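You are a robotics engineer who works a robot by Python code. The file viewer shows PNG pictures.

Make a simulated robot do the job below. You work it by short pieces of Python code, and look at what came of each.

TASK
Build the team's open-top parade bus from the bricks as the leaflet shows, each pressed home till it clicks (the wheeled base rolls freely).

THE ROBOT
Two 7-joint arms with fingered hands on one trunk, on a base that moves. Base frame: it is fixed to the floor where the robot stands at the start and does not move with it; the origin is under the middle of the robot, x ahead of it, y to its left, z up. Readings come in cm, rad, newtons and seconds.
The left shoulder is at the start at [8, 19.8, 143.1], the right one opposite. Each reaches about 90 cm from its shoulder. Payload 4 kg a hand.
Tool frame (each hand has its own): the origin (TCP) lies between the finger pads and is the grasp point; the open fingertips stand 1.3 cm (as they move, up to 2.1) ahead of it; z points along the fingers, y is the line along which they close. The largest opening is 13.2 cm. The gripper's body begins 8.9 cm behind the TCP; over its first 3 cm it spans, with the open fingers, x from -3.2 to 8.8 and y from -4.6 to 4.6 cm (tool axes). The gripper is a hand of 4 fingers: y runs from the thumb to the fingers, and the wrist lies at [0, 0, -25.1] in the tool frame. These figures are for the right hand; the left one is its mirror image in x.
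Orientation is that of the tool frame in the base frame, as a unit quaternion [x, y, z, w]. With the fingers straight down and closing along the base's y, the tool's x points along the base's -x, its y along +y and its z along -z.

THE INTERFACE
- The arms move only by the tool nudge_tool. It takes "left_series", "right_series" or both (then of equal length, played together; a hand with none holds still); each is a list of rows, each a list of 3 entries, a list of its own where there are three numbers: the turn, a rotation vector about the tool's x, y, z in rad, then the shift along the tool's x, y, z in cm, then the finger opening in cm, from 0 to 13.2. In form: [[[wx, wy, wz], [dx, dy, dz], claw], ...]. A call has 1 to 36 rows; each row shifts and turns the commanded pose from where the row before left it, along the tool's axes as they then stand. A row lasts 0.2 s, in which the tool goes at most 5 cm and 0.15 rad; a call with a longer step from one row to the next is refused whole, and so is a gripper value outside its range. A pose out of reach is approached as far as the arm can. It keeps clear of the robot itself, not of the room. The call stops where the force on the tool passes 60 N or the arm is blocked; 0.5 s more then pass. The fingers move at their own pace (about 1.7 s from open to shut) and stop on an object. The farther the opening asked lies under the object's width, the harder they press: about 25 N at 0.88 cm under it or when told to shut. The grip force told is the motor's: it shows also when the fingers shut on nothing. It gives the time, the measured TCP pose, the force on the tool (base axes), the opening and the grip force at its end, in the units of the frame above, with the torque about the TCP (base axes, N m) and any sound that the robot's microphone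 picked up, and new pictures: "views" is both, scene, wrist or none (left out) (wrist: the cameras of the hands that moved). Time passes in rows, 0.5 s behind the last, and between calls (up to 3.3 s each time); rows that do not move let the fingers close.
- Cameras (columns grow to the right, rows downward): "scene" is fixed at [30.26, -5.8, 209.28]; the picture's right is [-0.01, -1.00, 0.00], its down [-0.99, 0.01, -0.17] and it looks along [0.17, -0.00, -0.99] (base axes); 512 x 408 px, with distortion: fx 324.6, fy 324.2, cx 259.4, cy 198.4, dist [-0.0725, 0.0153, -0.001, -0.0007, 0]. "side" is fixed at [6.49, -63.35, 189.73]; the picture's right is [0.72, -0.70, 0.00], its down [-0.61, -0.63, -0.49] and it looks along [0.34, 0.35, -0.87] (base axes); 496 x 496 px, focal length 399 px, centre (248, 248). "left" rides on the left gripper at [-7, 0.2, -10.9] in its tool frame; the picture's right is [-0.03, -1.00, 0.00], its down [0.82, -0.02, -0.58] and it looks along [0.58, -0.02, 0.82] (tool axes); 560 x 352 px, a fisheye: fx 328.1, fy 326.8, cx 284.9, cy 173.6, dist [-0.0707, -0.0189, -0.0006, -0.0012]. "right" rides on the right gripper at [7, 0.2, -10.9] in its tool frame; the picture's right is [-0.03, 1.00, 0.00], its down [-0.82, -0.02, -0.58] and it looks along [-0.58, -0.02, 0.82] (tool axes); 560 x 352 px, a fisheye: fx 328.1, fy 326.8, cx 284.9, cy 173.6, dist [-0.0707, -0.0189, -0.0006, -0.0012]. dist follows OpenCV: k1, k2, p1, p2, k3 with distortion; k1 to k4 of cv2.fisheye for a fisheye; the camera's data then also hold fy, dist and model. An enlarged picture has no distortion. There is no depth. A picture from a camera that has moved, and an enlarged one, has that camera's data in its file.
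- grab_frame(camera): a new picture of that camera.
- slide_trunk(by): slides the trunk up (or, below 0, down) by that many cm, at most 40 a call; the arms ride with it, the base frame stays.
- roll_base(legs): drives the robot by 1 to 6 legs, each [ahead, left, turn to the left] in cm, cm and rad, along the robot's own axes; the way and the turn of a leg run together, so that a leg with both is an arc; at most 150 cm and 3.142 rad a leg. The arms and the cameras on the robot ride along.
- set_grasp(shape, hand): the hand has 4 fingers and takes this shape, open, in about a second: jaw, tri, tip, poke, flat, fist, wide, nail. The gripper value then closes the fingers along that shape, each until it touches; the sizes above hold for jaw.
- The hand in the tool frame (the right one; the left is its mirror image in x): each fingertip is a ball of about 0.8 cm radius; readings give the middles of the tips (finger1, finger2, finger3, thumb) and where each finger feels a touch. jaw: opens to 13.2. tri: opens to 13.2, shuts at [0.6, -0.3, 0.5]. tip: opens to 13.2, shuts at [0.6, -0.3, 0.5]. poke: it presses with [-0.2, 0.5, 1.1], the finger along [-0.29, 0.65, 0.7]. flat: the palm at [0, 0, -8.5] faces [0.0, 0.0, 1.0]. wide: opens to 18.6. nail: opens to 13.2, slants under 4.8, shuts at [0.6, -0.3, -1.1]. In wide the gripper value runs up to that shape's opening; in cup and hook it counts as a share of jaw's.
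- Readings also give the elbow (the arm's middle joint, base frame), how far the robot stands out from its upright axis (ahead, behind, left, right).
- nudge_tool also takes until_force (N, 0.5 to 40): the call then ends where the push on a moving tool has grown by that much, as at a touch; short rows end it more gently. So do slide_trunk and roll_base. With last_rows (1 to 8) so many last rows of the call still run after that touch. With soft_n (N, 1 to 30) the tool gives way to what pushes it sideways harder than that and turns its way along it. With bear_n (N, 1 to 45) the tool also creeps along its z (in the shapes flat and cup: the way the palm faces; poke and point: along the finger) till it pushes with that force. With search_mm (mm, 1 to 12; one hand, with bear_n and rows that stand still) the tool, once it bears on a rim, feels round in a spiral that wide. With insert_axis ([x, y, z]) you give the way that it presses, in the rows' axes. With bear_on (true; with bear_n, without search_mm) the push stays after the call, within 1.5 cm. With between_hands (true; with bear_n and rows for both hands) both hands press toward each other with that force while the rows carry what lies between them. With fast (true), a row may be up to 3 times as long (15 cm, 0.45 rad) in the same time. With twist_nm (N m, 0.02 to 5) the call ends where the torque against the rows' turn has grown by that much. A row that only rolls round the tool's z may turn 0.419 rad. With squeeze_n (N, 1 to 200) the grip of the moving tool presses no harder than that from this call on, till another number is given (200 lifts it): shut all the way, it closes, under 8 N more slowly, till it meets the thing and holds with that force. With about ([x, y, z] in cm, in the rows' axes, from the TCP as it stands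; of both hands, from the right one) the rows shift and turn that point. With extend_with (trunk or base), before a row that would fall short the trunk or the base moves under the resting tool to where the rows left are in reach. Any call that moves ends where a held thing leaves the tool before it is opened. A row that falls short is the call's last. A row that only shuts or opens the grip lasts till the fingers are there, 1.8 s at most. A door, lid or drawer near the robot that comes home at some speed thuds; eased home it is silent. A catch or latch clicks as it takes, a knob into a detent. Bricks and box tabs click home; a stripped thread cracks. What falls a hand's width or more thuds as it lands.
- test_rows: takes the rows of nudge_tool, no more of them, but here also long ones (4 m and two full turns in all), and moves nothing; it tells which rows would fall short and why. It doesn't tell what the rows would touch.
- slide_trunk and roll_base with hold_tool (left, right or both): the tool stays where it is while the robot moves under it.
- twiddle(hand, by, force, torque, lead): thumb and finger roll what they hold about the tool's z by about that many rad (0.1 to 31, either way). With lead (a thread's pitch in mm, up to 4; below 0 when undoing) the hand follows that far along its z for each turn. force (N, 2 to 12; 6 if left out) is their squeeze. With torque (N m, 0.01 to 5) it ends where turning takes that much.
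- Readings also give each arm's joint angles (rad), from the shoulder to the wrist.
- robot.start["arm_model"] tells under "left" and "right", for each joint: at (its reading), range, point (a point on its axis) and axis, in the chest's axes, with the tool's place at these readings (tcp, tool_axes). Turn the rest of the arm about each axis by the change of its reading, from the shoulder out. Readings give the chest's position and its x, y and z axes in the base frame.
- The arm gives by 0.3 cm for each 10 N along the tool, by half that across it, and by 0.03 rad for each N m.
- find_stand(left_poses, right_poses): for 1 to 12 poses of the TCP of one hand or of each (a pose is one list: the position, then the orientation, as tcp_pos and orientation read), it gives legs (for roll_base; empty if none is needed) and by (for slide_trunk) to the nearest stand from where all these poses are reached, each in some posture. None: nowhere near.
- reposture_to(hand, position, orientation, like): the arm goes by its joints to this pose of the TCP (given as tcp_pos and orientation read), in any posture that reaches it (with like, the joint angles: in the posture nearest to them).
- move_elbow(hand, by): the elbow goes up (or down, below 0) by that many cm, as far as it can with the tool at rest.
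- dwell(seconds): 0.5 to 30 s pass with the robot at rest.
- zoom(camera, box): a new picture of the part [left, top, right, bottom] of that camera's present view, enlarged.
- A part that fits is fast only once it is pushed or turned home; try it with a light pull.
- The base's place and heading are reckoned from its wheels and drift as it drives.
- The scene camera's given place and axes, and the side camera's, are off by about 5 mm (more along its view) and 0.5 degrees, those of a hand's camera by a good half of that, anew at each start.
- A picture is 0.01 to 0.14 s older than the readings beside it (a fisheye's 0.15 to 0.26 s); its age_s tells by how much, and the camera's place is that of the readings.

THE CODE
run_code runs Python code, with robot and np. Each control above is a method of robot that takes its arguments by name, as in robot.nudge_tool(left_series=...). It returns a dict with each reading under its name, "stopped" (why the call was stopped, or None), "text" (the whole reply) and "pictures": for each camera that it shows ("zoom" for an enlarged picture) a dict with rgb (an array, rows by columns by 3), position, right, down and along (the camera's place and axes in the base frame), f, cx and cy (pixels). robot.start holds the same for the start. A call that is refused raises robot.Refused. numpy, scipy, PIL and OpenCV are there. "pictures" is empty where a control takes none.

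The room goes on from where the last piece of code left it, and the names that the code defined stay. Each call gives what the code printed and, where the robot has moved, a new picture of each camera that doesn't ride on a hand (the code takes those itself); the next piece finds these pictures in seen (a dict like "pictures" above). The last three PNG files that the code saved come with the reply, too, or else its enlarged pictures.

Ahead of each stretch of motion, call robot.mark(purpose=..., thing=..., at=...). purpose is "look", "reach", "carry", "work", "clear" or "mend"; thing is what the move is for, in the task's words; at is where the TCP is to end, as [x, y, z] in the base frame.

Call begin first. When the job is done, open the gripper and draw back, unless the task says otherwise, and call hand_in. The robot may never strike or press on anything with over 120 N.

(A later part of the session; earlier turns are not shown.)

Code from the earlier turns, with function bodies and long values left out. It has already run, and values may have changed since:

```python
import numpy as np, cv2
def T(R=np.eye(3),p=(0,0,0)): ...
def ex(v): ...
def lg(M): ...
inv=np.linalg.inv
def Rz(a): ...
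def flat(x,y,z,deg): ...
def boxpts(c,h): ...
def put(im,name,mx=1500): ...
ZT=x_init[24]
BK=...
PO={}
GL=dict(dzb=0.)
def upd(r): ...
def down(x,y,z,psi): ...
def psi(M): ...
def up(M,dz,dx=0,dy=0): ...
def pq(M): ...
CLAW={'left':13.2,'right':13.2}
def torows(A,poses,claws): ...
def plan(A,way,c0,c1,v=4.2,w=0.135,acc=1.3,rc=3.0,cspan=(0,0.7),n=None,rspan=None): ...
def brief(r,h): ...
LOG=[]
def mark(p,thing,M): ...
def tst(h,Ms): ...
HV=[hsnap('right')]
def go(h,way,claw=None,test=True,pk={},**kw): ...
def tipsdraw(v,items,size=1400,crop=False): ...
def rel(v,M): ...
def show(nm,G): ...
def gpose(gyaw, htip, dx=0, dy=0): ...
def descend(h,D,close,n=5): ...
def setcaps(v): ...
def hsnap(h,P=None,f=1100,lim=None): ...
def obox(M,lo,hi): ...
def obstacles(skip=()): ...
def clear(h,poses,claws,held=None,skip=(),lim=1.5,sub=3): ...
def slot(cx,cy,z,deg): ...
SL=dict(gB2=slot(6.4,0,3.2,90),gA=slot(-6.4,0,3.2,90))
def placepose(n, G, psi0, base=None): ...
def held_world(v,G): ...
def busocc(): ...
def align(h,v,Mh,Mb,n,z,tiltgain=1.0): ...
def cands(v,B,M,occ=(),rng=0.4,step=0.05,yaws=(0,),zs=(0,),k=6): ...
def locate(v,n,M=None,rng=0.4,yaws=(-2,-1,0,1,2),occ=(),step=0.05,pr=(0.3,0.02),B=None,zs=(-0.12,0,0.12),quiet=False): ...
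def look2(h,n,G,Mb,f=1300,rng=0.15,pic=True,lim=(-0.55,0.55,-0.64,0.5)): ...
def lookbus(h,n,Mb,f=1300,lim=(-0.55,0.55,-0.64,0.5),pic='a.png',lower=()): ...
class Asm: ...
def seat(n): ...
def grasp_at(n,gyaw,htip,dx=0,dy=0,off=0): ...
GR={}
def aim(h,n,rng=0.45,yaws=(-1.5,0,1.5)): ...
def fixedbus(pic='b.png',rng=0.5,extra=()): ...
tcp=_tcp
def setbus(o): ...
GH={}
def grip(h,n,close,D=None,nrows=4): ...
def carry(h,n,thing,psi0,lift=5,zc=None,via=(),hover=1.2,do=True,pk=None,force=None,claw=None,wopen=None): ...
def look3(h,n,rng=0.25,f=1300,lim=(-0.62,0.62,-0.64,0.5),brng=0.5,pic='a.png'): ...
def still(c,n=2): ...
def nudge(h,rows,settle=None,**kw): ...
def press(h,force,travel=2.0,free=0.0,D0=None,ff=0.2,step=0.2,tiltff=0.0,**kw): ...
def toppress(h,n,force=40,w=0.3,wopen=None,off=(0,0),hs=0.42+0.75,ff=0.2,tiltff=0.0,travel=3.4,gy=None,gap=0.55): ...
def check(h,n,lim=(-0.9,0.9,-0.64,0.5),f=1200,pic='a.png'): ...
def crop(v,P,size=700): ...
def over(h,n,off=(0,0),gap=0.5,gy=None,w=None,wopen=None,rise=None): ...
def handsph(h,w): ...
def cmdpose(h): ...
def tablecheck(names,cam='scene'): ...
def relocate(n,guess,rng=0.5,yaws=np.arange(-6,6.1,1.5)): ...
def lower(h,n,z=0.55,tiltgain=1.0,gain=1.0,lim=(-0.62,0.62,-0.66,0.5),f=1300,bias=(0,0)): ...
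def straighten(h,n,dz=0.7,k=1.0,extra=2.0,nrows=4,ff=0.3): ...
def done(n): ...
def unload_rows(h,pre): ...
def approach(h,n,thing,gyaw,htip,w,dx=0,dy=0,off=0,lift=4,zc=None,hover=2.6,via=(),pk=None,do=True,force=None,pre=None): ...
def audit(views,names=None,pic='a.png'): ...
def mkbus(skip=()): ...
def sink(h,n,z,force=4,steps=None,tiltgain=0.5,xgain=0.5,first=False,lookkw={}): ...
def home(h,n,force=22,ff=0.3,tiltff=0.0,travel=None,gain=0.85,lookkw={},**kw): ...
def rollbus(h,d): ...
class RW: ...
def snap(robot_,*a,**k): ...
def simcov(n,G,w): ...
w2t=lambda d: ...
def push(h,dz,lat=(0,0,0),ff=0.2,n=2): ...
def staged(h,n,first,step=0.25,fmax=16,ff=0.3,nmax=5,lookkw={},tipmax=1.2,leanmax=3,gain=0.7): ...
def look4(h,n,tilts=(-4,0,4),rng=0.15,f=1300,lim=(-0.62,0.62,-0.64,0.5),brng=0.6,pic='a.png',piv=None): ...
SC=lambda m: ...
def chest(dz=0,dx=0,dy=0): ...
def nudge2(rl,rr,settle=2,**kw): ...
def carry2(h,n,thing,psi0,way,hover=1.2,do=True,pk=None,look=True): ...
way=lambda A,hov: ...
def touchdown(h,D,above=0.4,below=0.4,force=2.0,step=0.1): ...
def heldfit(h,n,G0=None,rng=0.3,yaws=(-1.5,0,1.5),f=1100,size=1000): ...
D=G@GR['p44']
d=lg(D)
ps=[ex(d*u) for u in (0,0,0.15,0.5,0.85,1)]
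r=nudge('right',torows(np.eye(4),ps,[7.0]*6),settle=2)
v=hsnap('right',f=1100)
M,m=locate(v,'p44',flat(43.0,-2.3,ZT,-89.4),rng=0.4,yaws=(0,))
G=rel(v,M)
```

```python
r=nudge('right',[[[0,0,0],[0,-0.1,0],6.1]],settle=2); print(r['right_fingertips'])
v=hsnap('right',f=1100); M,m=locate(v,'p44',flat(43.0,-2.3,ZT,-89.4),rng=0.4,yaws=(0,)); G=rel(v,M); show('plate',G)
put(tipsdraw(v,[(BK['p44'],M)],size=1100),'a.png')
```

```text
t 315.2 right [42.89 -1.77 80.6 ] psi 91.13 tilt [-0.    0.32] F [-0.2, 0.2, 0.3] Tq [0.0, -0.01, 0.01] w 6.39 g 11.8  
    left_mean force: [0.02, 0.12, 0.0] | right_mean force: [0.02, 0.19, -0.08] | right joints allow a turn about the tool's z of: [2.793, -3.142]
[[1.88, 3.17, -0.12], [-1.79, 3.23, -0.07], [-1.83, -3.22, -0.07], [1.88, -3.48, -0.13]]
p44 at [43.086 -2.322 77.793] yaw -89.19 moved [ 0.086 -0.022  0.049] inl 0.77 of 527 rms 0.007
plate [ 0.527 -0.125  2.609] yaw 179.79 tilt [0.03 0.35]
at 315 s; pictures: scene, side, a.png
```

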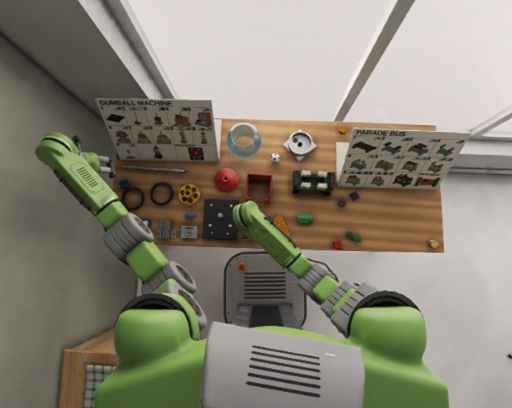

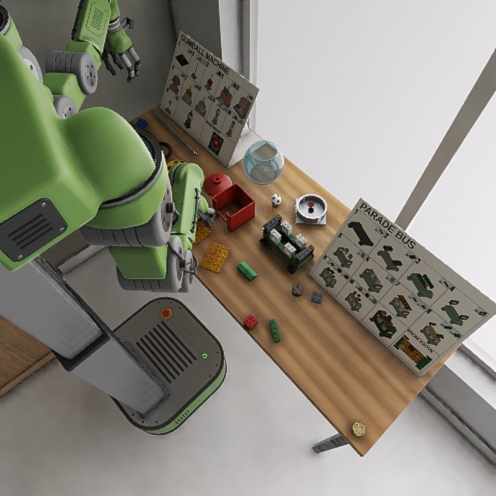

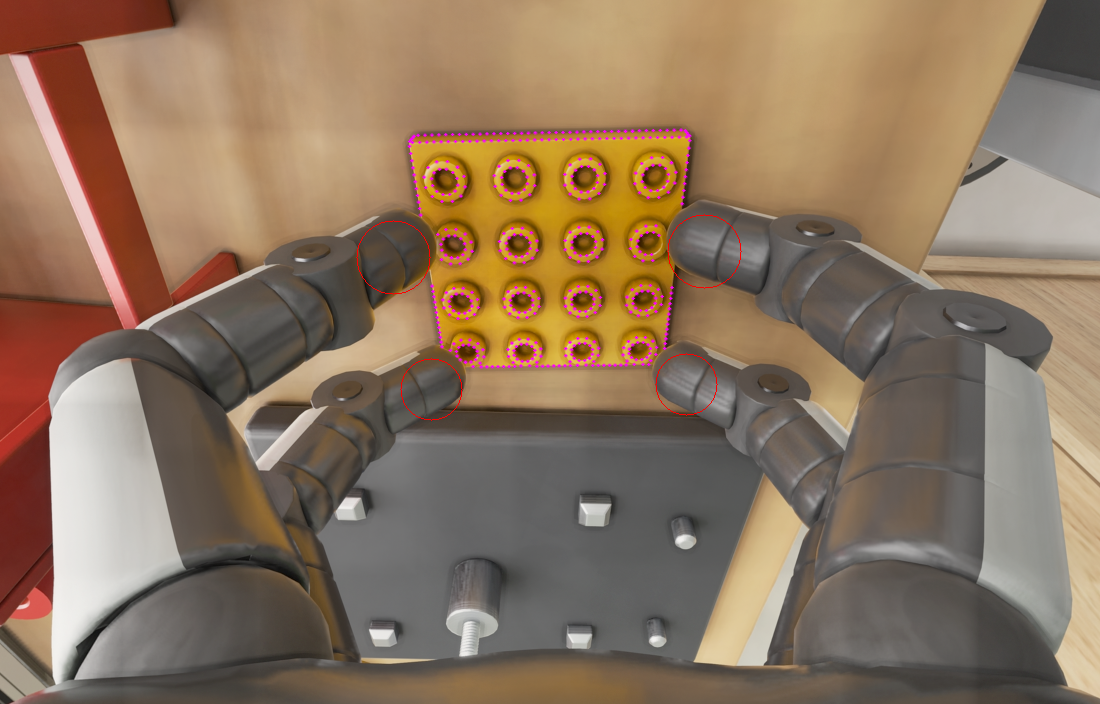

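```python
import re,ast
print(len(LOG)); print(LOG[-1])
rowsT=[]
for i,t in enumerate(LOG):
    for h in('right','left'):
        m=re.search(h+r'_touch: (\[.*?\])(?:\n|$| \|)',t); f=re.search(h+r'_fingertips: (\[\[.*?\]\])',t); g=re.search(h+r'_grasp_force: ([\d.]+)',t); F=re.search(h+r'_contact_force: (\[.*?\])',t)
        if m and f:
            try:
                tc=eval(m.group(1).replace(' -,',' None,').replace('[-,','[None,').replace(' -]',' None]').replace(' -,',' None,')); ft=np.array(eval(f.group(1)))
            except Exception as e: continue
            o=[(abs(p[1]),p[2],abs(p[1])-abs(c[1]),c[2]-p[2],c[0]-p[0]) for c,p in zip(tc,ft) if c is not None]
            if o: o=np.array(o); rowsT.append((i,h[0],len(o),*o.mean(0).round(2),float(g.group(1)) if g else None,eval(F.group(1))[2] if F else None))
for r_ in rowsT: print(*r_)
```

```text
114
t: 315.2
left_tcp_pos: [58.0, 48.26, 103.93]
left_orientation: [-0.13, 0.992, 0.001, 0.0]
left_contact_force: [-0.6, 0.2, -0.3]
left_mean force: [0.02, 0.12, 0.0]
left_torque: [0.04, 0.04, -0.03]
left_gripper_width: 4.93
left_grasp_force: 0.1
left_shape: jaw
left_fingertips: [[-1.77, 3.34, 0.4], [1.83, 3.33, 0.52], [1.83, -3.37, 0.46], [-1.74, -3.35, 0.49]]
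left_joint angles: [0.726, 0.412, 0.878, 0.496, 2.342, 2.234, -2.834]
left_elbow: [34.94, 27.67, 126.6]
right_tcp_pos: [42.89, -1.77, 80.6]
right_orientation: [0.714, -0.7, 0.002, 0.002]
right_contact_force: [-0.2, 0.2, 0.3]
right_mean force: [0.02, 0.19, -0.08]
right_torque: [0.0, -0.01, 0.01]
right_gripper_width: 6.39
right_grasp_force: 11.8
right_shape: nail
right_fingertips: [[1.88, 3.17, -0.12], [-1.79, 3.23, -0.07], [-1.83, -3.22, -0.07], [1.88, -3.48, -0.13]]
right_joint angles: [-0.787, -0.017, 0.187, 1.37, 2.543, 1.869, 0.173]
right_elbow: [21.33, -22.94, 109.77]
right joints allow a turn about the tool's z of: [2.793, -3.142]
trunk travel left (down, up): [-83.8, 0.2]
robot x, y, heading: [9.02, -7.63, -0.003]
stands out: [58.3, 27.5, 63.3, 29.1]
chest position: [9.29, -7.65, 142.82]
chest axes: [[1.0, -0.0004, -0.0019], [0.0004, 1.0, -0.0017], [0.0019, 0.0017, 1.0]]
3 r 2 3.84 0.54 0.61 0.0 -0.02 0.1 0.5
4 r 2 3.68 0.62 0.51 0.03 0.01 0.1 0.8
5 r 2 3.68 0.58 0.46 0.02 -0.03 0.1 -0.7
6 r 2 3.64 0.55 0.5 0.02 0.03 0.0 3.6
7 r 4 3.23 0.52 0.24 0.4 0.06 9.1 6.2
8 r 3 3.58 0.46 0.6 0.24 0.1 0.1 2.9
10 r 2 1.62 0.64 -0.14 0.78 0.04 0.1 10.5
12 r 4 2.1 0.44 0.54 0.03 -0.03 17.4 1.5
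13 r 4 2.08 0.51 0.52 0.0 -0.02 21.0 -0.5
14 r 4 2.08 0.51 0.5 -0.01 -0.06 21.0 -0.9
15 r 4 2.08 0.51 0.48 -0.01 -0.06 20.6 0.4
16 r 4 2.08 0.51 0.49 -0.0 0.05 20.8 0.3
17 r 4 2.08 0.44 0.5 -0.02 0.02 24.8 8.9
18 r 4 2.05 0.46 0.47 0.02 0.01 25.3 3.7
19 r 4 2.08 0.39 0.52 0.02 -0.02 25.1 -0.2
20 r 4 2.05 0.35 0.48 0.02 -0.01 24.9 5.7
22 r 4 0.9 0.51 0.09 0.9 0.17 0.1 27.1
23 r 2 0.97 0.47 0.15 1.06 0.13 0.1 4.9
25 r 2 0.97 0.57 0.18 0.88 -0.34 0.0 3.4
26 r 4 0.93 0.48 0.1 0.86 0.04 0.1 16.8
27 r 4 0.9 0.55 0.07 0.84 0.03 0.0 23.0
29 r 4 1.25 0.47 0.45 -0.01 -0.01 23.2 -0.1
30 r 4 1.25 0.47 0.46 -0.0 -0.01 23.1 -1.2
31 r 4 1.25 0.47 0.44 -0.02 -0.03 23.0 -0.4
32 r 4 1.25 0.47 0.46 -0.01 0.02 22.7 0.2
33 r 4 1.26 0.38 0.49 -0.01 0.04 24.9 3.1
34 r 4 1.23 0.38 0.43 0.03 0.04 24.9 11.6
37 r 4 1.24 0.45 0.45 0.03 0.0 21.2 0.0
38 r 4 1.24 0.45 0.46 0.02 -0.01 22.1 -0.1
39 r 4 1.24 0.45 0.46 -0.03 -0.0 22.1 0.0
40 r 4 1.22 0.43 0.4 -0.03 0.05 22.3 -0.7
41 r 4 1.18 0.42 0.42 -0.02 0.03 24.8 2.1
44 r 4 1.27 0.44 0.52 0.03 -0.01 24.0 -0.4
45 r 4 1.23 0.42 0.42 0.01 -0.03 24.8 3.2
48 r 4 1.26 0.52 0.44 -0.05 -0.02 20.6 0.8
49 r 4 1.26 0.52 0.44 -0.05 -0.04 20.1 0.7
50 r 4 1.26 0.52 0.5 -0.05 -0.04 19.9 -0.5
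51 r 4 1.28 0.53 0.46 -0.08 0.03 20.5 4.4
52 r 4 1.22 0.51 0.42 -0.0 0.03 20.3 8.0
53 r 4 1.22 0.51 0.45 -0.02 -0.01 20.8 10.4
54 r 4 1.23 0.47 0.45 -0.04 -0.01 21.5 11.7
55 r 4 1.23 0.47 0.46 -0.03 -0.01 21.0 2.0
58 r 4 1.28 0.48 0.44 -0.02 -0.01 22.4 -0.2
59 r 4 1.28 0.48 0.47 -0.03 0.02 21.5 0.4
60 r 4 1.28 0.48 0.48 -0.06 0.01 21.4 -0.2
61 r 4 1.28 0.48 0.46 -0.04 0.03 21.8 -0.2
62 r 4 0.67 0.29 0.54 0.03 -0.01 9.6 0.0
63 r 4 0.71 0.28 0.57 0.1 0.04 8.7 0.5
64 r 4 0.68 0.34 0.51 0.03 0.03 7.7 -0.8
65 r 4 0.67 0.25 0.48 0.23 0.06 11.1 5.3
66 r 4 0.62 0.25 0.42 0.12 0.06 9.5 8.6
67 r 4 0.62 0.25 0.42 0.12 0.08 10.5 10.0
68 r 4 0.62 0.25 0.43 0.18 0.06 10.6 13.5
69 r 4 0.64 0.24 0.45 0.15 0.11 11.1 17.1
70 r 4 0.67 0.25 0.43 0.13 0.04 11.9 4.6
71 r 4 0.64 0.25 0.44 0.17 0.03 12.4 13.8
74 r 2 1.34 0.53 0.55 0.02 -0.02 12.4 -0.8
75 r 2 1.34 0.53 0.56 -0.03 0.03 11.6 0.5
76 r 2 1.34 0.53 0.54 -0.05 0.04 11.4 0.2
77 r 2 1.34 0.53 0.56 0.0 -0.01 11.0 -0.8
78 r 2 1.34 0.53 0.53 -0.03 0.06 11.8 3.9
79 r 2 1.34 0.53 0.56 -0.09 0.04 11.8 6.2
80 r 2 1.34 0.51 0.59 -0.01 0.07 12.5 7.4
83 r 2 1.24 0.37 0.5 0.04 -0.03 21.6 0.0
84 r 2 1.24 0.37 0.46 0.03 0.01 21.5 0.3
85 r 2 1.24 0.37 0.52 0.1 -0.03 22.1 0.0
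86 r 2 1.24 0.37 0.44 0.04 0.03 22.0 6.2
89 r 2 1.35 0.51 0.5 0.02 0.1 9.5 0.2
90 r 2 1.35 0.51 0.55 -0.04 0.06 9.2 0.2
91 r 2 1.35 0.51 0.52 -0.03 0.06 9.1 -1.1
92 r 2 1.35 0.51 0.55 -0.04 0.06 8.6 6.2
95 r 2 1.25 0.41 0.52 0.01 0.08 18.9 -0.4
96 r 2 1.25 0.41 0.51 0.01 0.06 19.1 0.4
97 r 2 1.25 0.41 0.5 -0.04 0.09 19.0 0.5
98 r 2 1.25 0.41 0.57 -0.05 0.08 20.1 7.3
102 r 4 3.66 0.48 0.44 0.42 0.0 5.1 4.7
103 r 4 3.64 0.49 0.49 0.4 -0.05 4.6 4.9
106 r 1 4.29 0.49 -0.16 0.89 0.14 0.1 2.6
107 r 3 4.36 0.49 -0.24 0.92 0.06 0.1 7.5
108 r 4 3.66 0.49 0.5 0.4 0.0 4.1 4.9
109 r 4 3.66 0.49 0.37 0.38 -0.01 4.2 8.7
at 315 s; pictures: none, as the robot has not moved
```

```python
def edgepts(v,ys,x0=32.5,span=2.0):
    g=v.img.astype(float); out=[]
    from scipy.ndimage import map_coordinates
    sat=(g[...,0]-g[...,2])
    for y in ys:
        xs=np.linspace(x0-span,x0+span,161); P=np.c_[xs,np.full_like(xs,y),np.full_like(xs,ZT)]; uv=v.proj(P); uv=uv[0] if isinstance(uv,tuple) else uv
        if uv[:,0].min()<1 or uv[:,0].max()>g.shape[1]-2 or uv[:,1].min()<1 or uv[:,1].max()>g.shape[0]-2: continue
        s=map_coordinates(sat,[uv[:,1],uv[:,0]],order=1); d=np.convolve(np.gradient(s),np.ones(5)/5,'same'); i=d[4:-4].argmax()+4; out.append((y,xs[i],d[i]))
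    return np.array(out)
vs=snap(robot,'scene',boxpts(np.array([35,-8,78]),[6,14,1])); print(edgepts(vs,np.arange(-20,6,2.5)).round(2))
vh=hsnap('right',f=1000); print(edgepts(vh,np.arange(-9,0,1.0)).round(2)); print(held_world(vh,G)[:3,3])
for p in (1,181):
    A=tcp('right'); sx=1
    Ms=[down(42.9,-2.3,79.4,91),down(33.5,-3.5,79.4,91),down(33.5,-3.5,82,91),down(30.3,-3.5,82,p),down(30.3,-3.5,78.6,p),down(30.3,-3.5,81,p),down(42,-8,85,p)]
    print(p,tst('right',Ms)['text'][:400])
```

```text
[[-20.    33.85   8.86]
 [-17.5   30.98   0.74]
 [-15.    31.92   0.76]
 [-12.5   30.78   0.63]
 [-10.    34.22   2.1 ]
 [ -7.5   33.33   1.06]
 [ -5.    32.83   5.37]
 [ -2.5   32.9    5.22]
 [  0.    32.98   5.48]
 [  2.5   33.08   5.06]
 [  5.    33.22   5.52]]
[[-6.   32.88 13.76]
 [-5.   32.92  9.14]
 [-4.   32.95 10.23]
 [-3.   32.98  8.93]
 [-2.   33.1   2.35]
 [-1.   33.02  2.01]]
[43.086 -2.322 77.793]
1 every row is in reach
right fingertips at the last pose, as now bent (base frame): [[40.2, -4.8, 84.9], [43.8, -4.7, 84.9], [43.9, -11.3, 84.9], [40.2, -11.6, 84.9]]
181 every row is in reach
right fingertips at the last pose, as now bent (base frame): [[43.9, -11.3, 84.9], [40.3, -11.3, 84.9], [40.2, -4.7, 84.9], [43.9, -4.5, 84.9]]
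at 315 s; pictures: scene, side, 2665_zoom.png, 2666_zoom.png, 2667_zoom.png
```

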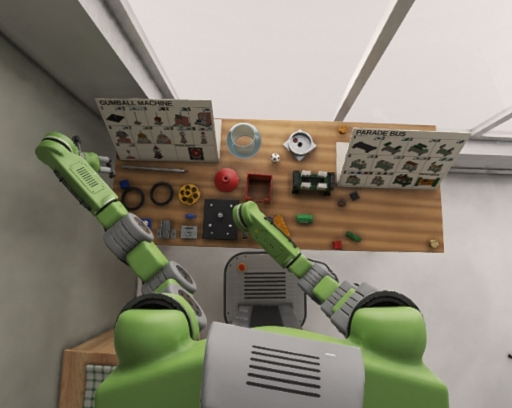

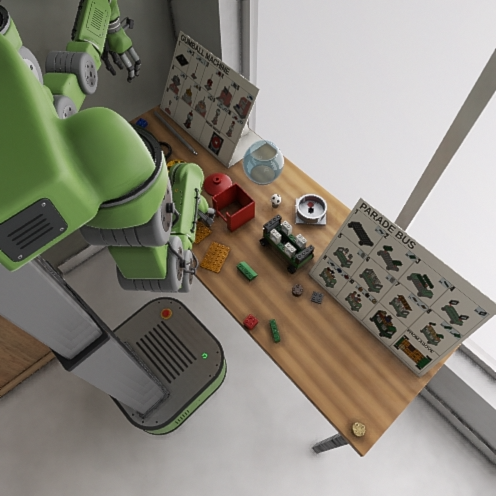

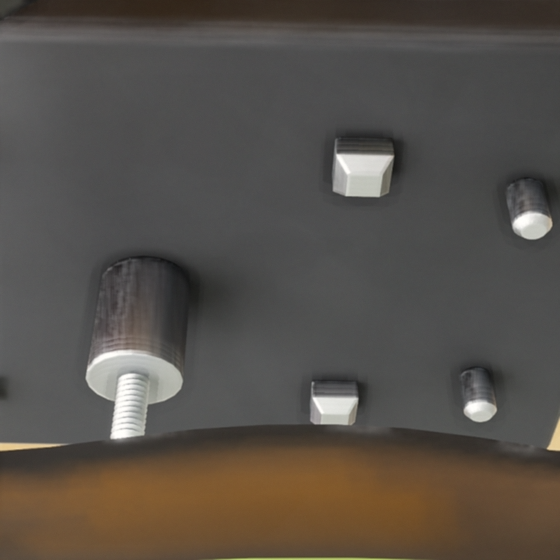

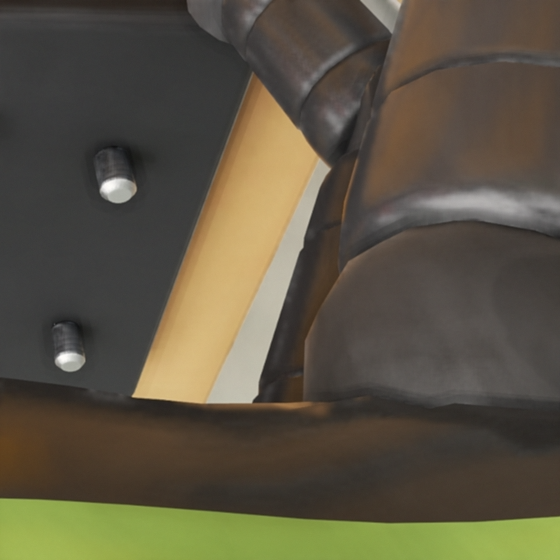

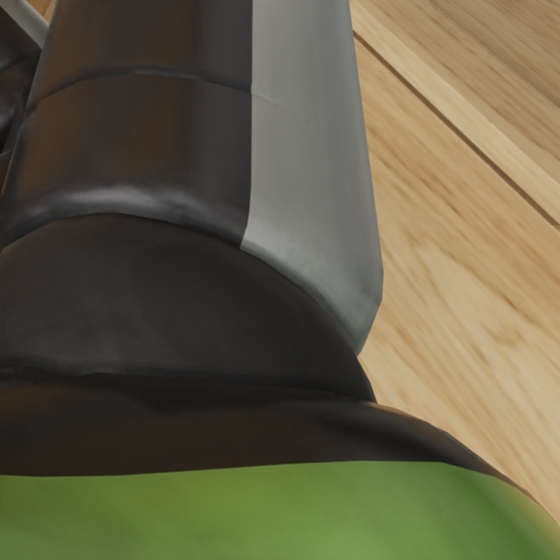

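```python
h='right'; A=tcp(h); edge=lambda y:33.0+0.04*y
zs=A[2,3]-0.0; zt=ZT+1.74
mark('mend','orange 4x4 plate',down(33.0,-1.9,zt,88))
B=down(43.0,-1.9,zt,91)
r=nudge(h,still(7.2,1)+torows(A,[A@ex(lg(inv(A)@B)*u) for u in (0.4,0.8,1)],[7.2]*3),settle=1); print(r['right_fingertips']); assert not r['stopped'] and abs(r['right_contact_force'][2])<4
v=hsnap(h,f=1100); M,m=locate(v,'p44',flat(43.05,-2.3,ZT,-89.3),rng=0.4,yaws=(0,)); G=rel(v,M); show('plate',G)
assert 1.55<G[2,3]<1.95
A=tcp(h); C=T(p=[33.1-A[0,3],0,0])@A@T(Rz(np.radians(3.2))); print(psi(C))
u=np.linspace(0,1,15)[1:]; s=u*u*(3-2*u)
ps=[T(p=(C[:3,3]-A[:3,3])*k)@A@T(Rz(np.radians(3.2*k))) for k in s]
r=nudge(h,torows(A,ps,[7.2]*len(ps))); print(r['right_fingertips'])
v=hsnap(h,f=1100); M,m=locate(v,'p44',held_world(v,T(p=[G[0,3],-0.7,G[2,3]])@inv(gpose(180,-0.5))),rng=0.5,yaws=(-1.5,0,1.5)); G=rel(v,M); show('plate',G)
put(tipsdraw(v,[(BK['p44'],M)],size=1100),'a.png'); print(edgepts(v,np.arange(-9,4,1.0)).round(2))
```

```text
t 316.7 right [43.07 -1.99 79.45] psi 90.49 tilt [-0.08 -0.08] F [-0.3, 0.5, 2.5] Tq [0.05, 0.04, -0.01] w 7.23 g 0.0  
    right_touch: [[1.94, 4.66, 1.38], -, [-1.7, -4.53, 1.41], -] | right joints allow a turn about the tool's z of: [2.793, -3.142]
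[[1.74, 4.36, 0.51], [-1.8, 4.39, 0.5], [-1.82, -4.42, 0.52], [1.91, -4.38, 0.52]]
p44 at [43.152 -2.357 77.887] yaw -89.18 moved [ 0.102 -0.057  0.144] inl 0.79 of 577 rms 0.007
plate [ 0.438 -0.037  1.656] yaw -179.72 tilt [ 0.15 -0.06]
87.28618431379249
t 320.0 right [33.21 -2.   79.41] psi 87.25 tilt [ 0.4  -0.41] F [2.1, -0.4, 3.3] Tq [0.03, -0.17, -0.04] w 7.26 g 0.1  
    left_mean force: [0.03, -0.21, -0.05] | right_mean force: [0.85, -0.46, 3.03] | right_touch: [-, -, [-1.71, -4.59, 1.4], -] | right joints allow a turn about the tool's z of: [2.443, -3.491]
[[1.81, 4.47, 0.48], [-1.8, 4.39, 0.5], [-1.82, -4.42, 0.52], [1.91, -4.38, 0.52]]
p44 at [33.622 -2.325 77.755] yaw -92.75 moved [-0.205  0.101  0.051] inl 0.78 of 559 rms 0.007
plate [ 0.347 -0.491  1.605] yaw 179.87 tilt [-0.45 -0.37]
[[-8.   32.78 10.88]
 [-7.   32.83  9.99]
 [-6.   30.68 15.83]
 [-5.   34.33  6.35]
 [-4.   31.2  20.92]
 [-3.   32.4  13.15]
 [-2.   30.82  9.62]
 [-1.   33.12 31.26]
 [ 0.   31.3   2.27]
 [ 1.   31.52 28.76]
 [ 2.   33.15  9.14]
 [ 3.   33.17  8.85]]
at 320 s; pictures: scene, side, a.png
```

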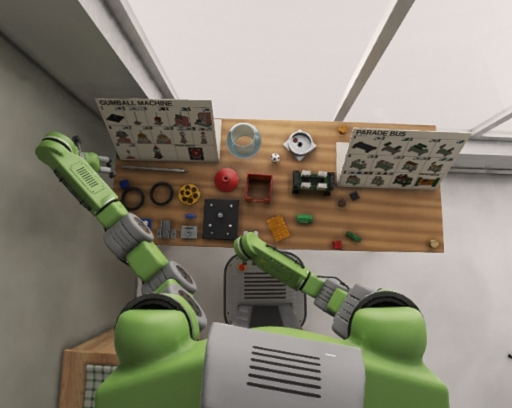

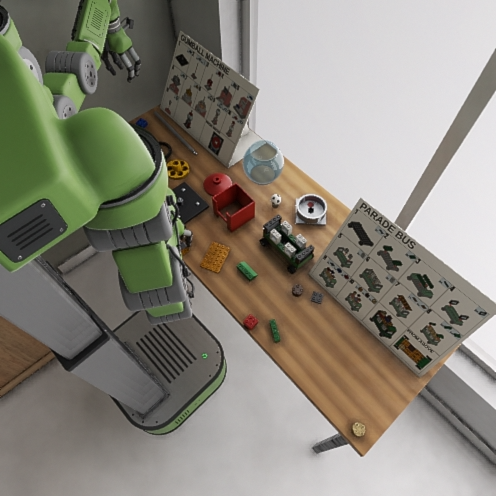

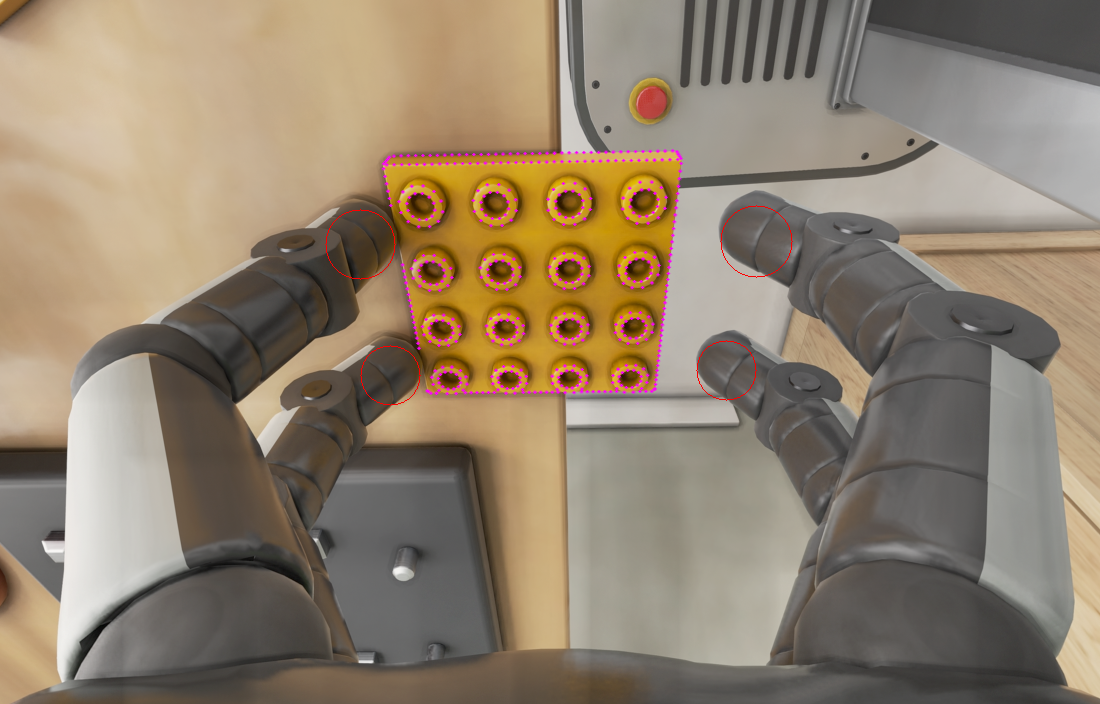

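```python
PO['p44']=flat(33.56,-2.2,ZT,-92.75)
GR['p44']=gpose(90,0.4,0,-1.35)@T(p=[1.8,0,0]); Mg=PO['p44']@GR['p44']; hov=up(Mg,2.8); A=tcp(h); plan.force=None
ps,cl=plan(A,[T(p=[0.15,0,2.6])@A,hov],7.2,7.2,rspan=(0.4,1.0),w=0.148,rc=1.0,v=1.5)
print(np.array([np.r_[p[:3,3],psi(p)] for p in ps]).round(1)); print(clear(h,ps[2:],[7.2]*len(ps),lim=1.0))
rows=torows(A,ps,cl); assert robot.test_rows(right_series=rows)['text'].startswith('every row')
mark('reach','orange 4x4 plate',Mg)
r=nudge(h,rows,settle=0); assert not r['stopped']
r=upd(robot.set_grasp(shape='jaw',hand='right')); CLAW['right']=13.2; brief(r,'right')
D=aim(h,'p44'); print(edgepts(HV[-1],np.arange(-9,5,1.0)).round(2))
```

```text
[[33.2 -2.  79.9 87.2]
 [33.3 -2.  81.2 87.2]
 [32.9 -2.  81.7 80.6]
 [32.7 -2.  81.8 72.5]
 [32.5 -2.  81.8 64.3]
 [32.3 -2.  81.8 56.1]
 [32.1 -2.  81.8 47.9]
 [31.8 -2.  81.7 39.7]
 [31.6 -2.  81.7 31.5]
 [31.4 -2.  81.6 23.3]
 [31.2 -2.  81.6 15.1]
 [31.  -2.  81.6  6.9]
 [30.7 -2.  81.5 -0.4]
 [30.4 -2.  81.4 -2.8]]
{}
t 323.2 right [30.28 -2.14 81.32] psi -2.64 tilt [0.24 0.57] F [-0.1, -0.9, 0.1] Tq [0.03, -0.01, 0.0] w 7.27 g 0.0  
    right joints allow a turn about the tool's z of: [0.873, -5.061]
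t 324.1 right [30.28 -2.14 81.31] psi -2.64 tilt [0.36 0.68] F [-0.5, 0.2, 0.5] Tq [0.03, 0.02, -0.02] w 12.42 g 0.1  
p44 at [33.265 -2.255 77.683] yaw -91.85 moved [-0.295 -0.055 -0.061] inl 0.76 of 572 rms 0.008
brick [-3.053  0.059  3.573] yaw -89.19 tilt [0.49 0.08]
to go [ 0.104  0.013  2.7   -0.001 -0.009 -0.014]
[[-9.   32.48  5.98]
 [-8.   32.52  5.63]
 [-7.   32.58  5.77]
 [-6.   32.6   6.02]
 [-5.   30.72 10.96]
 [-4.   31.28  0.63]
 [-3.   30.88 14.63]
 [-2.   33.1   0.97]
 [-1.   31.08 12.14]
 [ 0.   30.98  9.16]
 [ 1.   31.42  0.99]
 [ 2.   32.92  5.05]
 [ 3.   32.98  5.87]
 [ 4.   33.    5.36]]
at 324 s; pictures: scene, side, a.png
```

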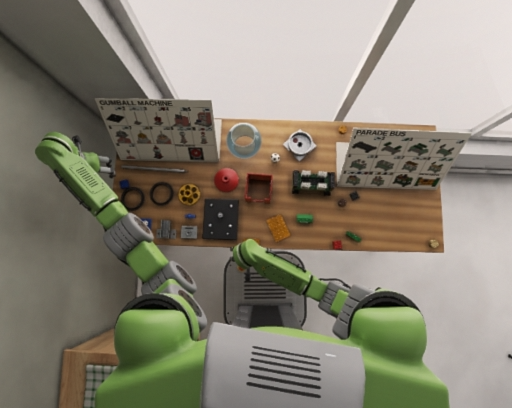

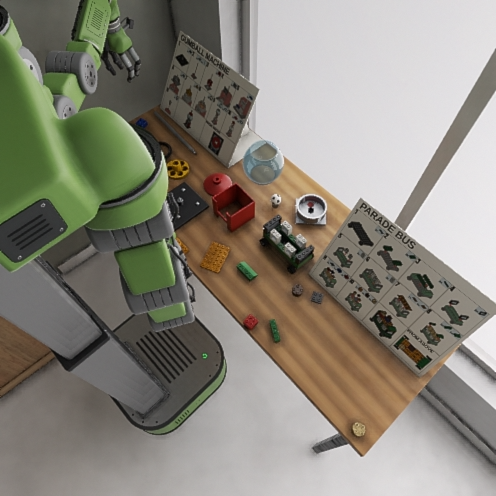

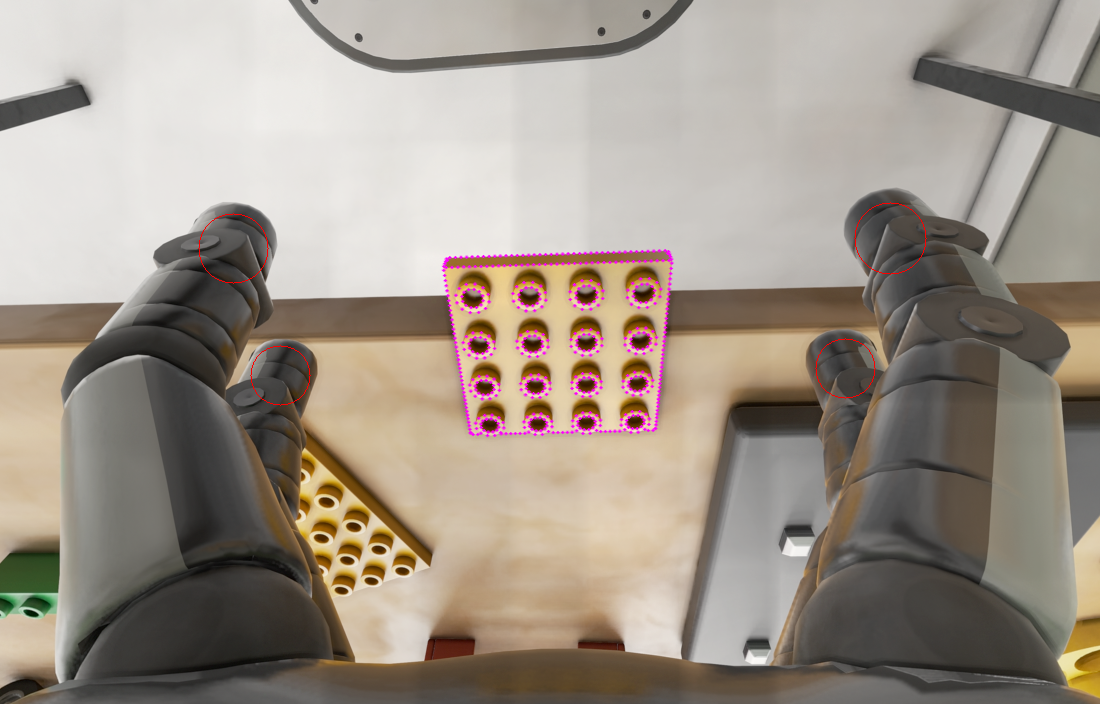

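```python
d=lg(GL['D']); d[0]+=0.05
ps=[ex(np.r_[d[:2]*b,d[2]*a,d[3:]*b]) for a,b in((0.05,0.3),(0.15,0.7),(0.3,1),(0.5,1),(0.7,1),(0.85,1),(0.95,1),(1,1),(1,1))]
r=nudge(h,torows(np.eye(4),ps,[7.4]*len(ps)),until_force=4); print(r['right_fingertips'])
D=aim(h,'p44',rng=0.4,yaws=(0,))
```

```text
t 326.4 right [29.97 -2.14 78.71] psi -2.18 tilt [ 0.34 -0.01] F [-0.4, 0.2, -0.5] Tq [0.0, 0.02, 0.01] w 7.35 g 0.0  
    right joints allow a turn about the tool's z of: [0.873, -5.061]
[[1.77, 4.59, 0.45], [-1.84, 4.47, 0.55], [-1.72, -4.46, 0.5], [1.86, -4.52, 0.57]]
p44 at [32.971 -2.17  77.757] yaw -91.36 moved [-0.589  0.03   0.013] inl 0.75 of 570 rms 0.008
brick [-3.187  0.049  0.88 ] yaw -89.31 tilt [0.09 0.24]
to go [-0.036  0.007 -0.015 -0.004 -0.002 -0.012]
at 326 s; pictures: scene, side, a.png
```

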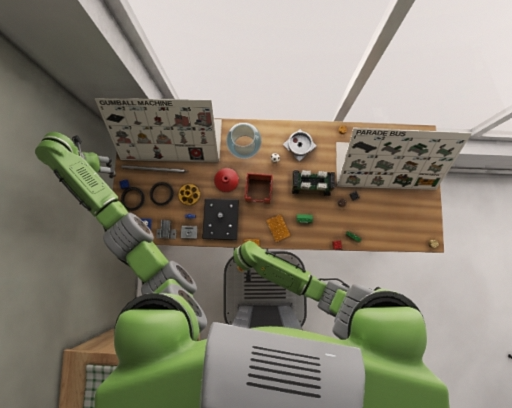

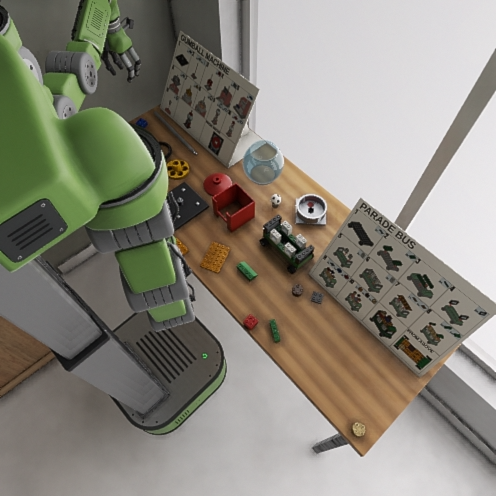

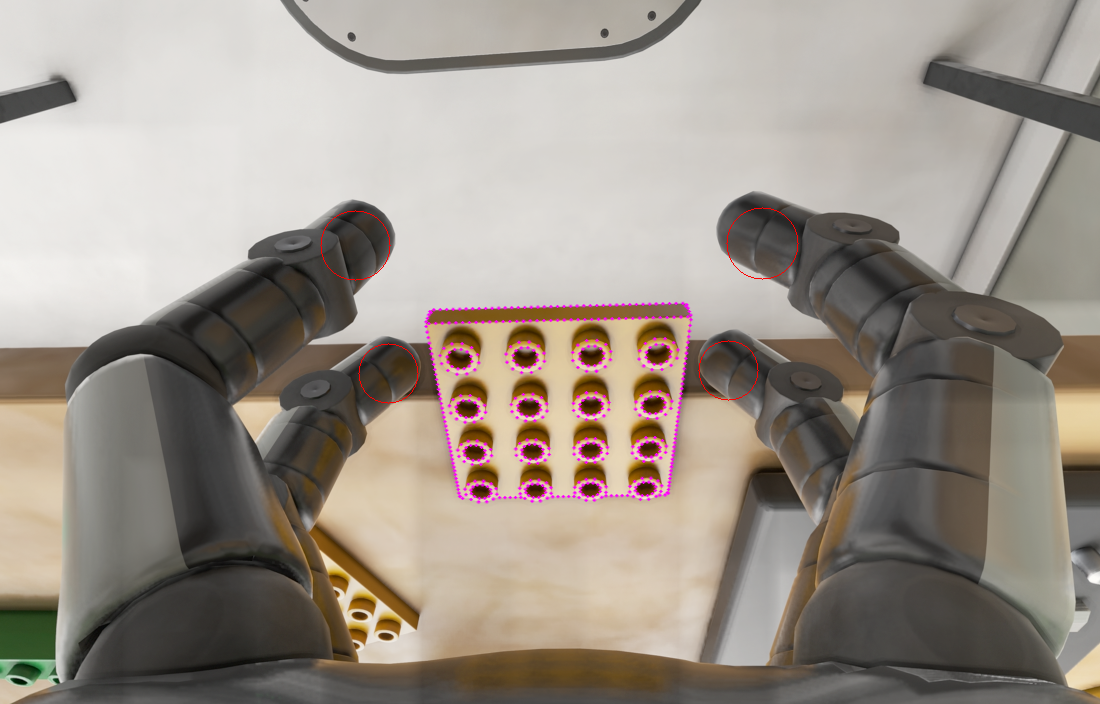

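```python
r=nudge(h,[[[0,0,0],[0,0,0],c] for c in (6.9,6.4,5.9,5.5,5.1)],settle=1); print(r['right_fingertips'])
GH['p44']=T(p=[-3.19,0.05,0.88])@inv(gpose(90,-0.5)); _=heldfit(h,'p44',rng=0.25)
```

```text
t 328.2 right [29.98 -2.13 78.73] psi -2.18 tilt [ 0.34 -0.01] F [-0.3, -1.0, 0.5] Tq [0.02, -0.02, 0.0] w 5.29 g 0.0  
    left_mean force: [-0.01, 0.11, 0.17] | right_mean force: [-0.08, 0.02, -0.07] | right_touch: [-, [-1.81, 3.21, 0.58], [-1.85, -3.14, 0.61], -] | right joints allow a turn about the tool's z of: [0.873, -5.061]
[[1.74, 3.3, 0.52], [-1.81, 3.77, 0.53], [-1.79, -3.8, 0.69], [1.89, -3.32, 0.49]]
p44 at [32.98  -2.186 77.771] yaw -91.38 moved [ 0.005 -0.022 -0.007] inl 0.75 of 555 rms 0.008
held [-3.196  0.028  0.887] yaw -89.34 tilt [1.74 0.14]
at 328 s; pictures: scene, side, a.png
```

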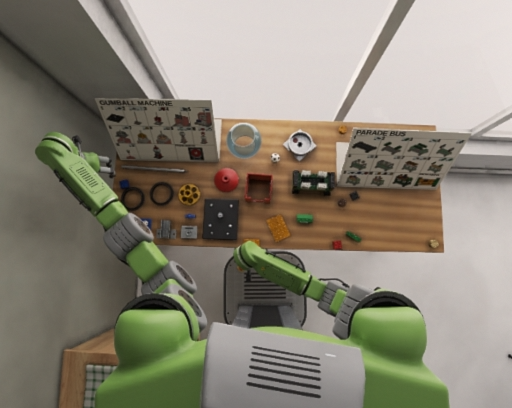

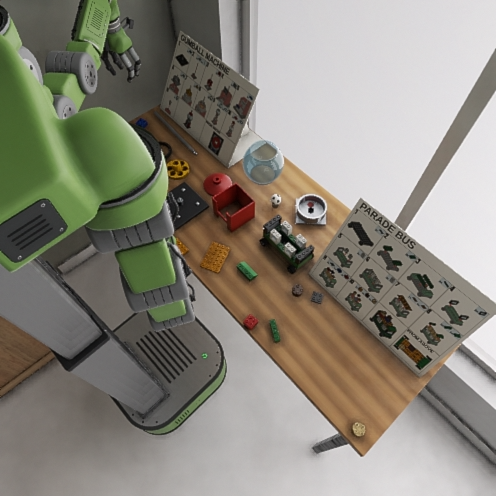

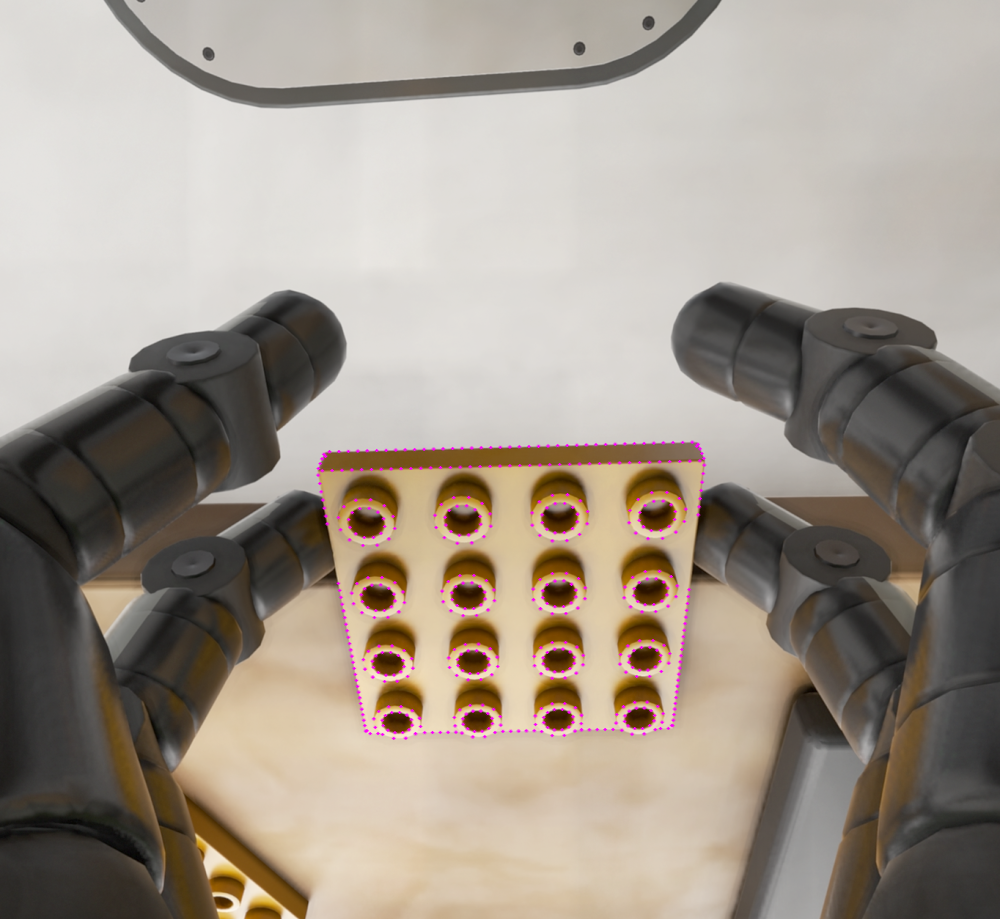

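```python
mark('carry','orange 4x4 plate',PO['base']@SL['p44'])
r=nudge(h,[[[0,0,0],[0,0,0],4.4]]+[[[0,0,0],[0,0,-d],4.4] for d in (0.15,0.3,0.45,0.4)],settle=2); print(r['right_fingertips'])
_=heldfit(h,'p44',rng=0.3)
```

```text
t 331.1 right [30.03 -2.13 79.98] psi -1.49 tilt [0.23 0.23] F [-0.2, 0.7, 0.3] Tq [-0.03, 0.0, 0.03] w 4.76 g 0.0  
    left_mean force: [-0.04, 0.05, 0.06] | right_mean force: [0.17, -0.45, 0.29] | right_touch: [-, [-1.86, 3.2, 0.6], [-1.79, -3.16, 0.62], -] | right joints allow a turn about the tool's z of: [0.873, -5.061]
[[1.8, 2.9, 0.55], [-1.81, 3.63, 0.54], [-1.83, -3.64, 0.59], [1.89, -2.95, 0.54]]
p44 at [33.211 -2.053 78.959] yaw -91.09 moved [-0.003 -0.004 -0.083] inl 0.75 of 549 rms 0.008
held [-3.193  0.025  0.97 ] yaw -89.51 tilt [-0.77  0.03]
at 331 s; pictures: scene, side, a.png
```

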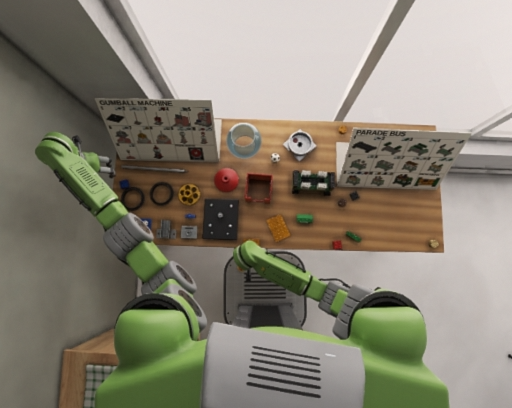

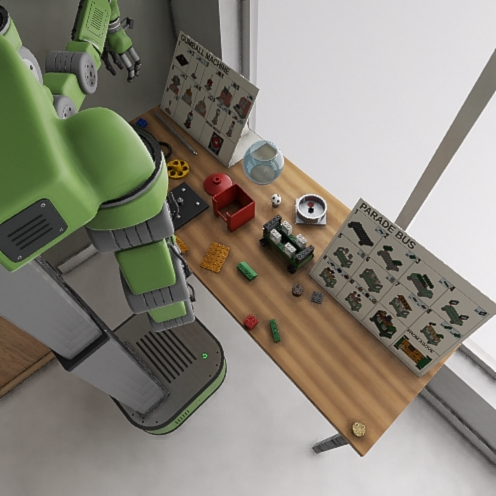

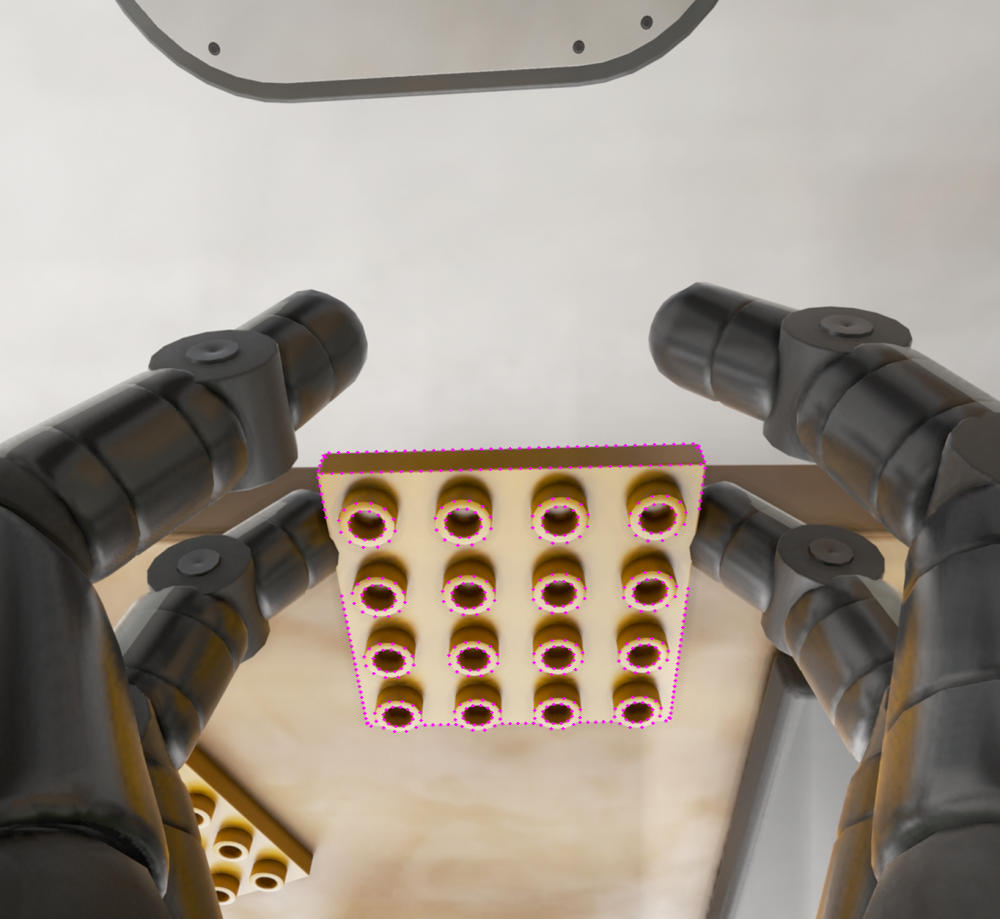

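```python
_=heldfit(h,'p44',rng=0.1,yaws=(0,))
GL['w']=4.5
way=lambda A,hov:[T(p=[1.0,0,3.0])@A,[46,-15.5,91],[hov[0,3],hov[1,3],91.3],hov]
carry2('right','p44','orange 4x4 plate',-93,way,hover=1.3,do=False,pk=dict(v=3.0,rc=3,rspan=(0.15,0.88)))
```

```text
p44 at [33.212 -2.053 78.958] yaw -91.10 moved [ 0. -0. -0.] inl 0.75 of 549 rms 0.008
held [-3.193  0.024  0.97 ] yaw -89.52 tilt [-0.77  0.02]
rows 20 psi -94 way {'bus:kA^': (0.44, 19, 0), 'bus:kA': (0.74, 19, 0), 'bus:w2^': (0.93, 19, 62), 'bus:w1^': (0.93, 19, 102)}
at seat {'bus:kA': (-0.39, 1, 0), 'bus:kA^': (-0.02, 1, 0), 'bus:w2': (0.63, 1, 11), 'bus:w1': (0.69, 1, 0), 'bus:w2^': (0.99, 1, 11)}
[[ 30.2  -2.1  80.4  -1.5]
 [ 30.6  -2.1  81.8  -1.5]
 [ 32.1  -3.1  83.3  -1.5]
 [ 34.1  -4.9  84.6  -2.3]
 [ 36.   -6.6  85.7  -8.5]
 [ 37.4  -7.8  86.4 -16.1]
 [ 38.8  -9.1  87.1 -23.7]
 [ 40.2 -10.3  87.9 -31.3]
 [ 41.5 -11.5  88.6 -38.9]
 [ 42.9 -12.7  89.3 -46.5]
 [ 44.5 -13.8  89.9 -54. ]
 [ 46.1 -14.8  90.4 -61.6]
 [ 47.9 -15.7  90.8 -69.2]
 [ 49.7 -16.4  91.  -76.8]
 [ 51.6 -17.   91.1 -84.4]
 [ 54.  -17.6  91.2 -91.7]
 [ 56.8 -18.4  91.1 -94.2]
 [ 59.1 -19.   90.7 -94.2]
 [ 59.5 -19.1  89.4 -94.2]
 [ 59.5 -19.1  88.9 -94.2]]
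at 331 s; pictures: scene, side, a.png
```

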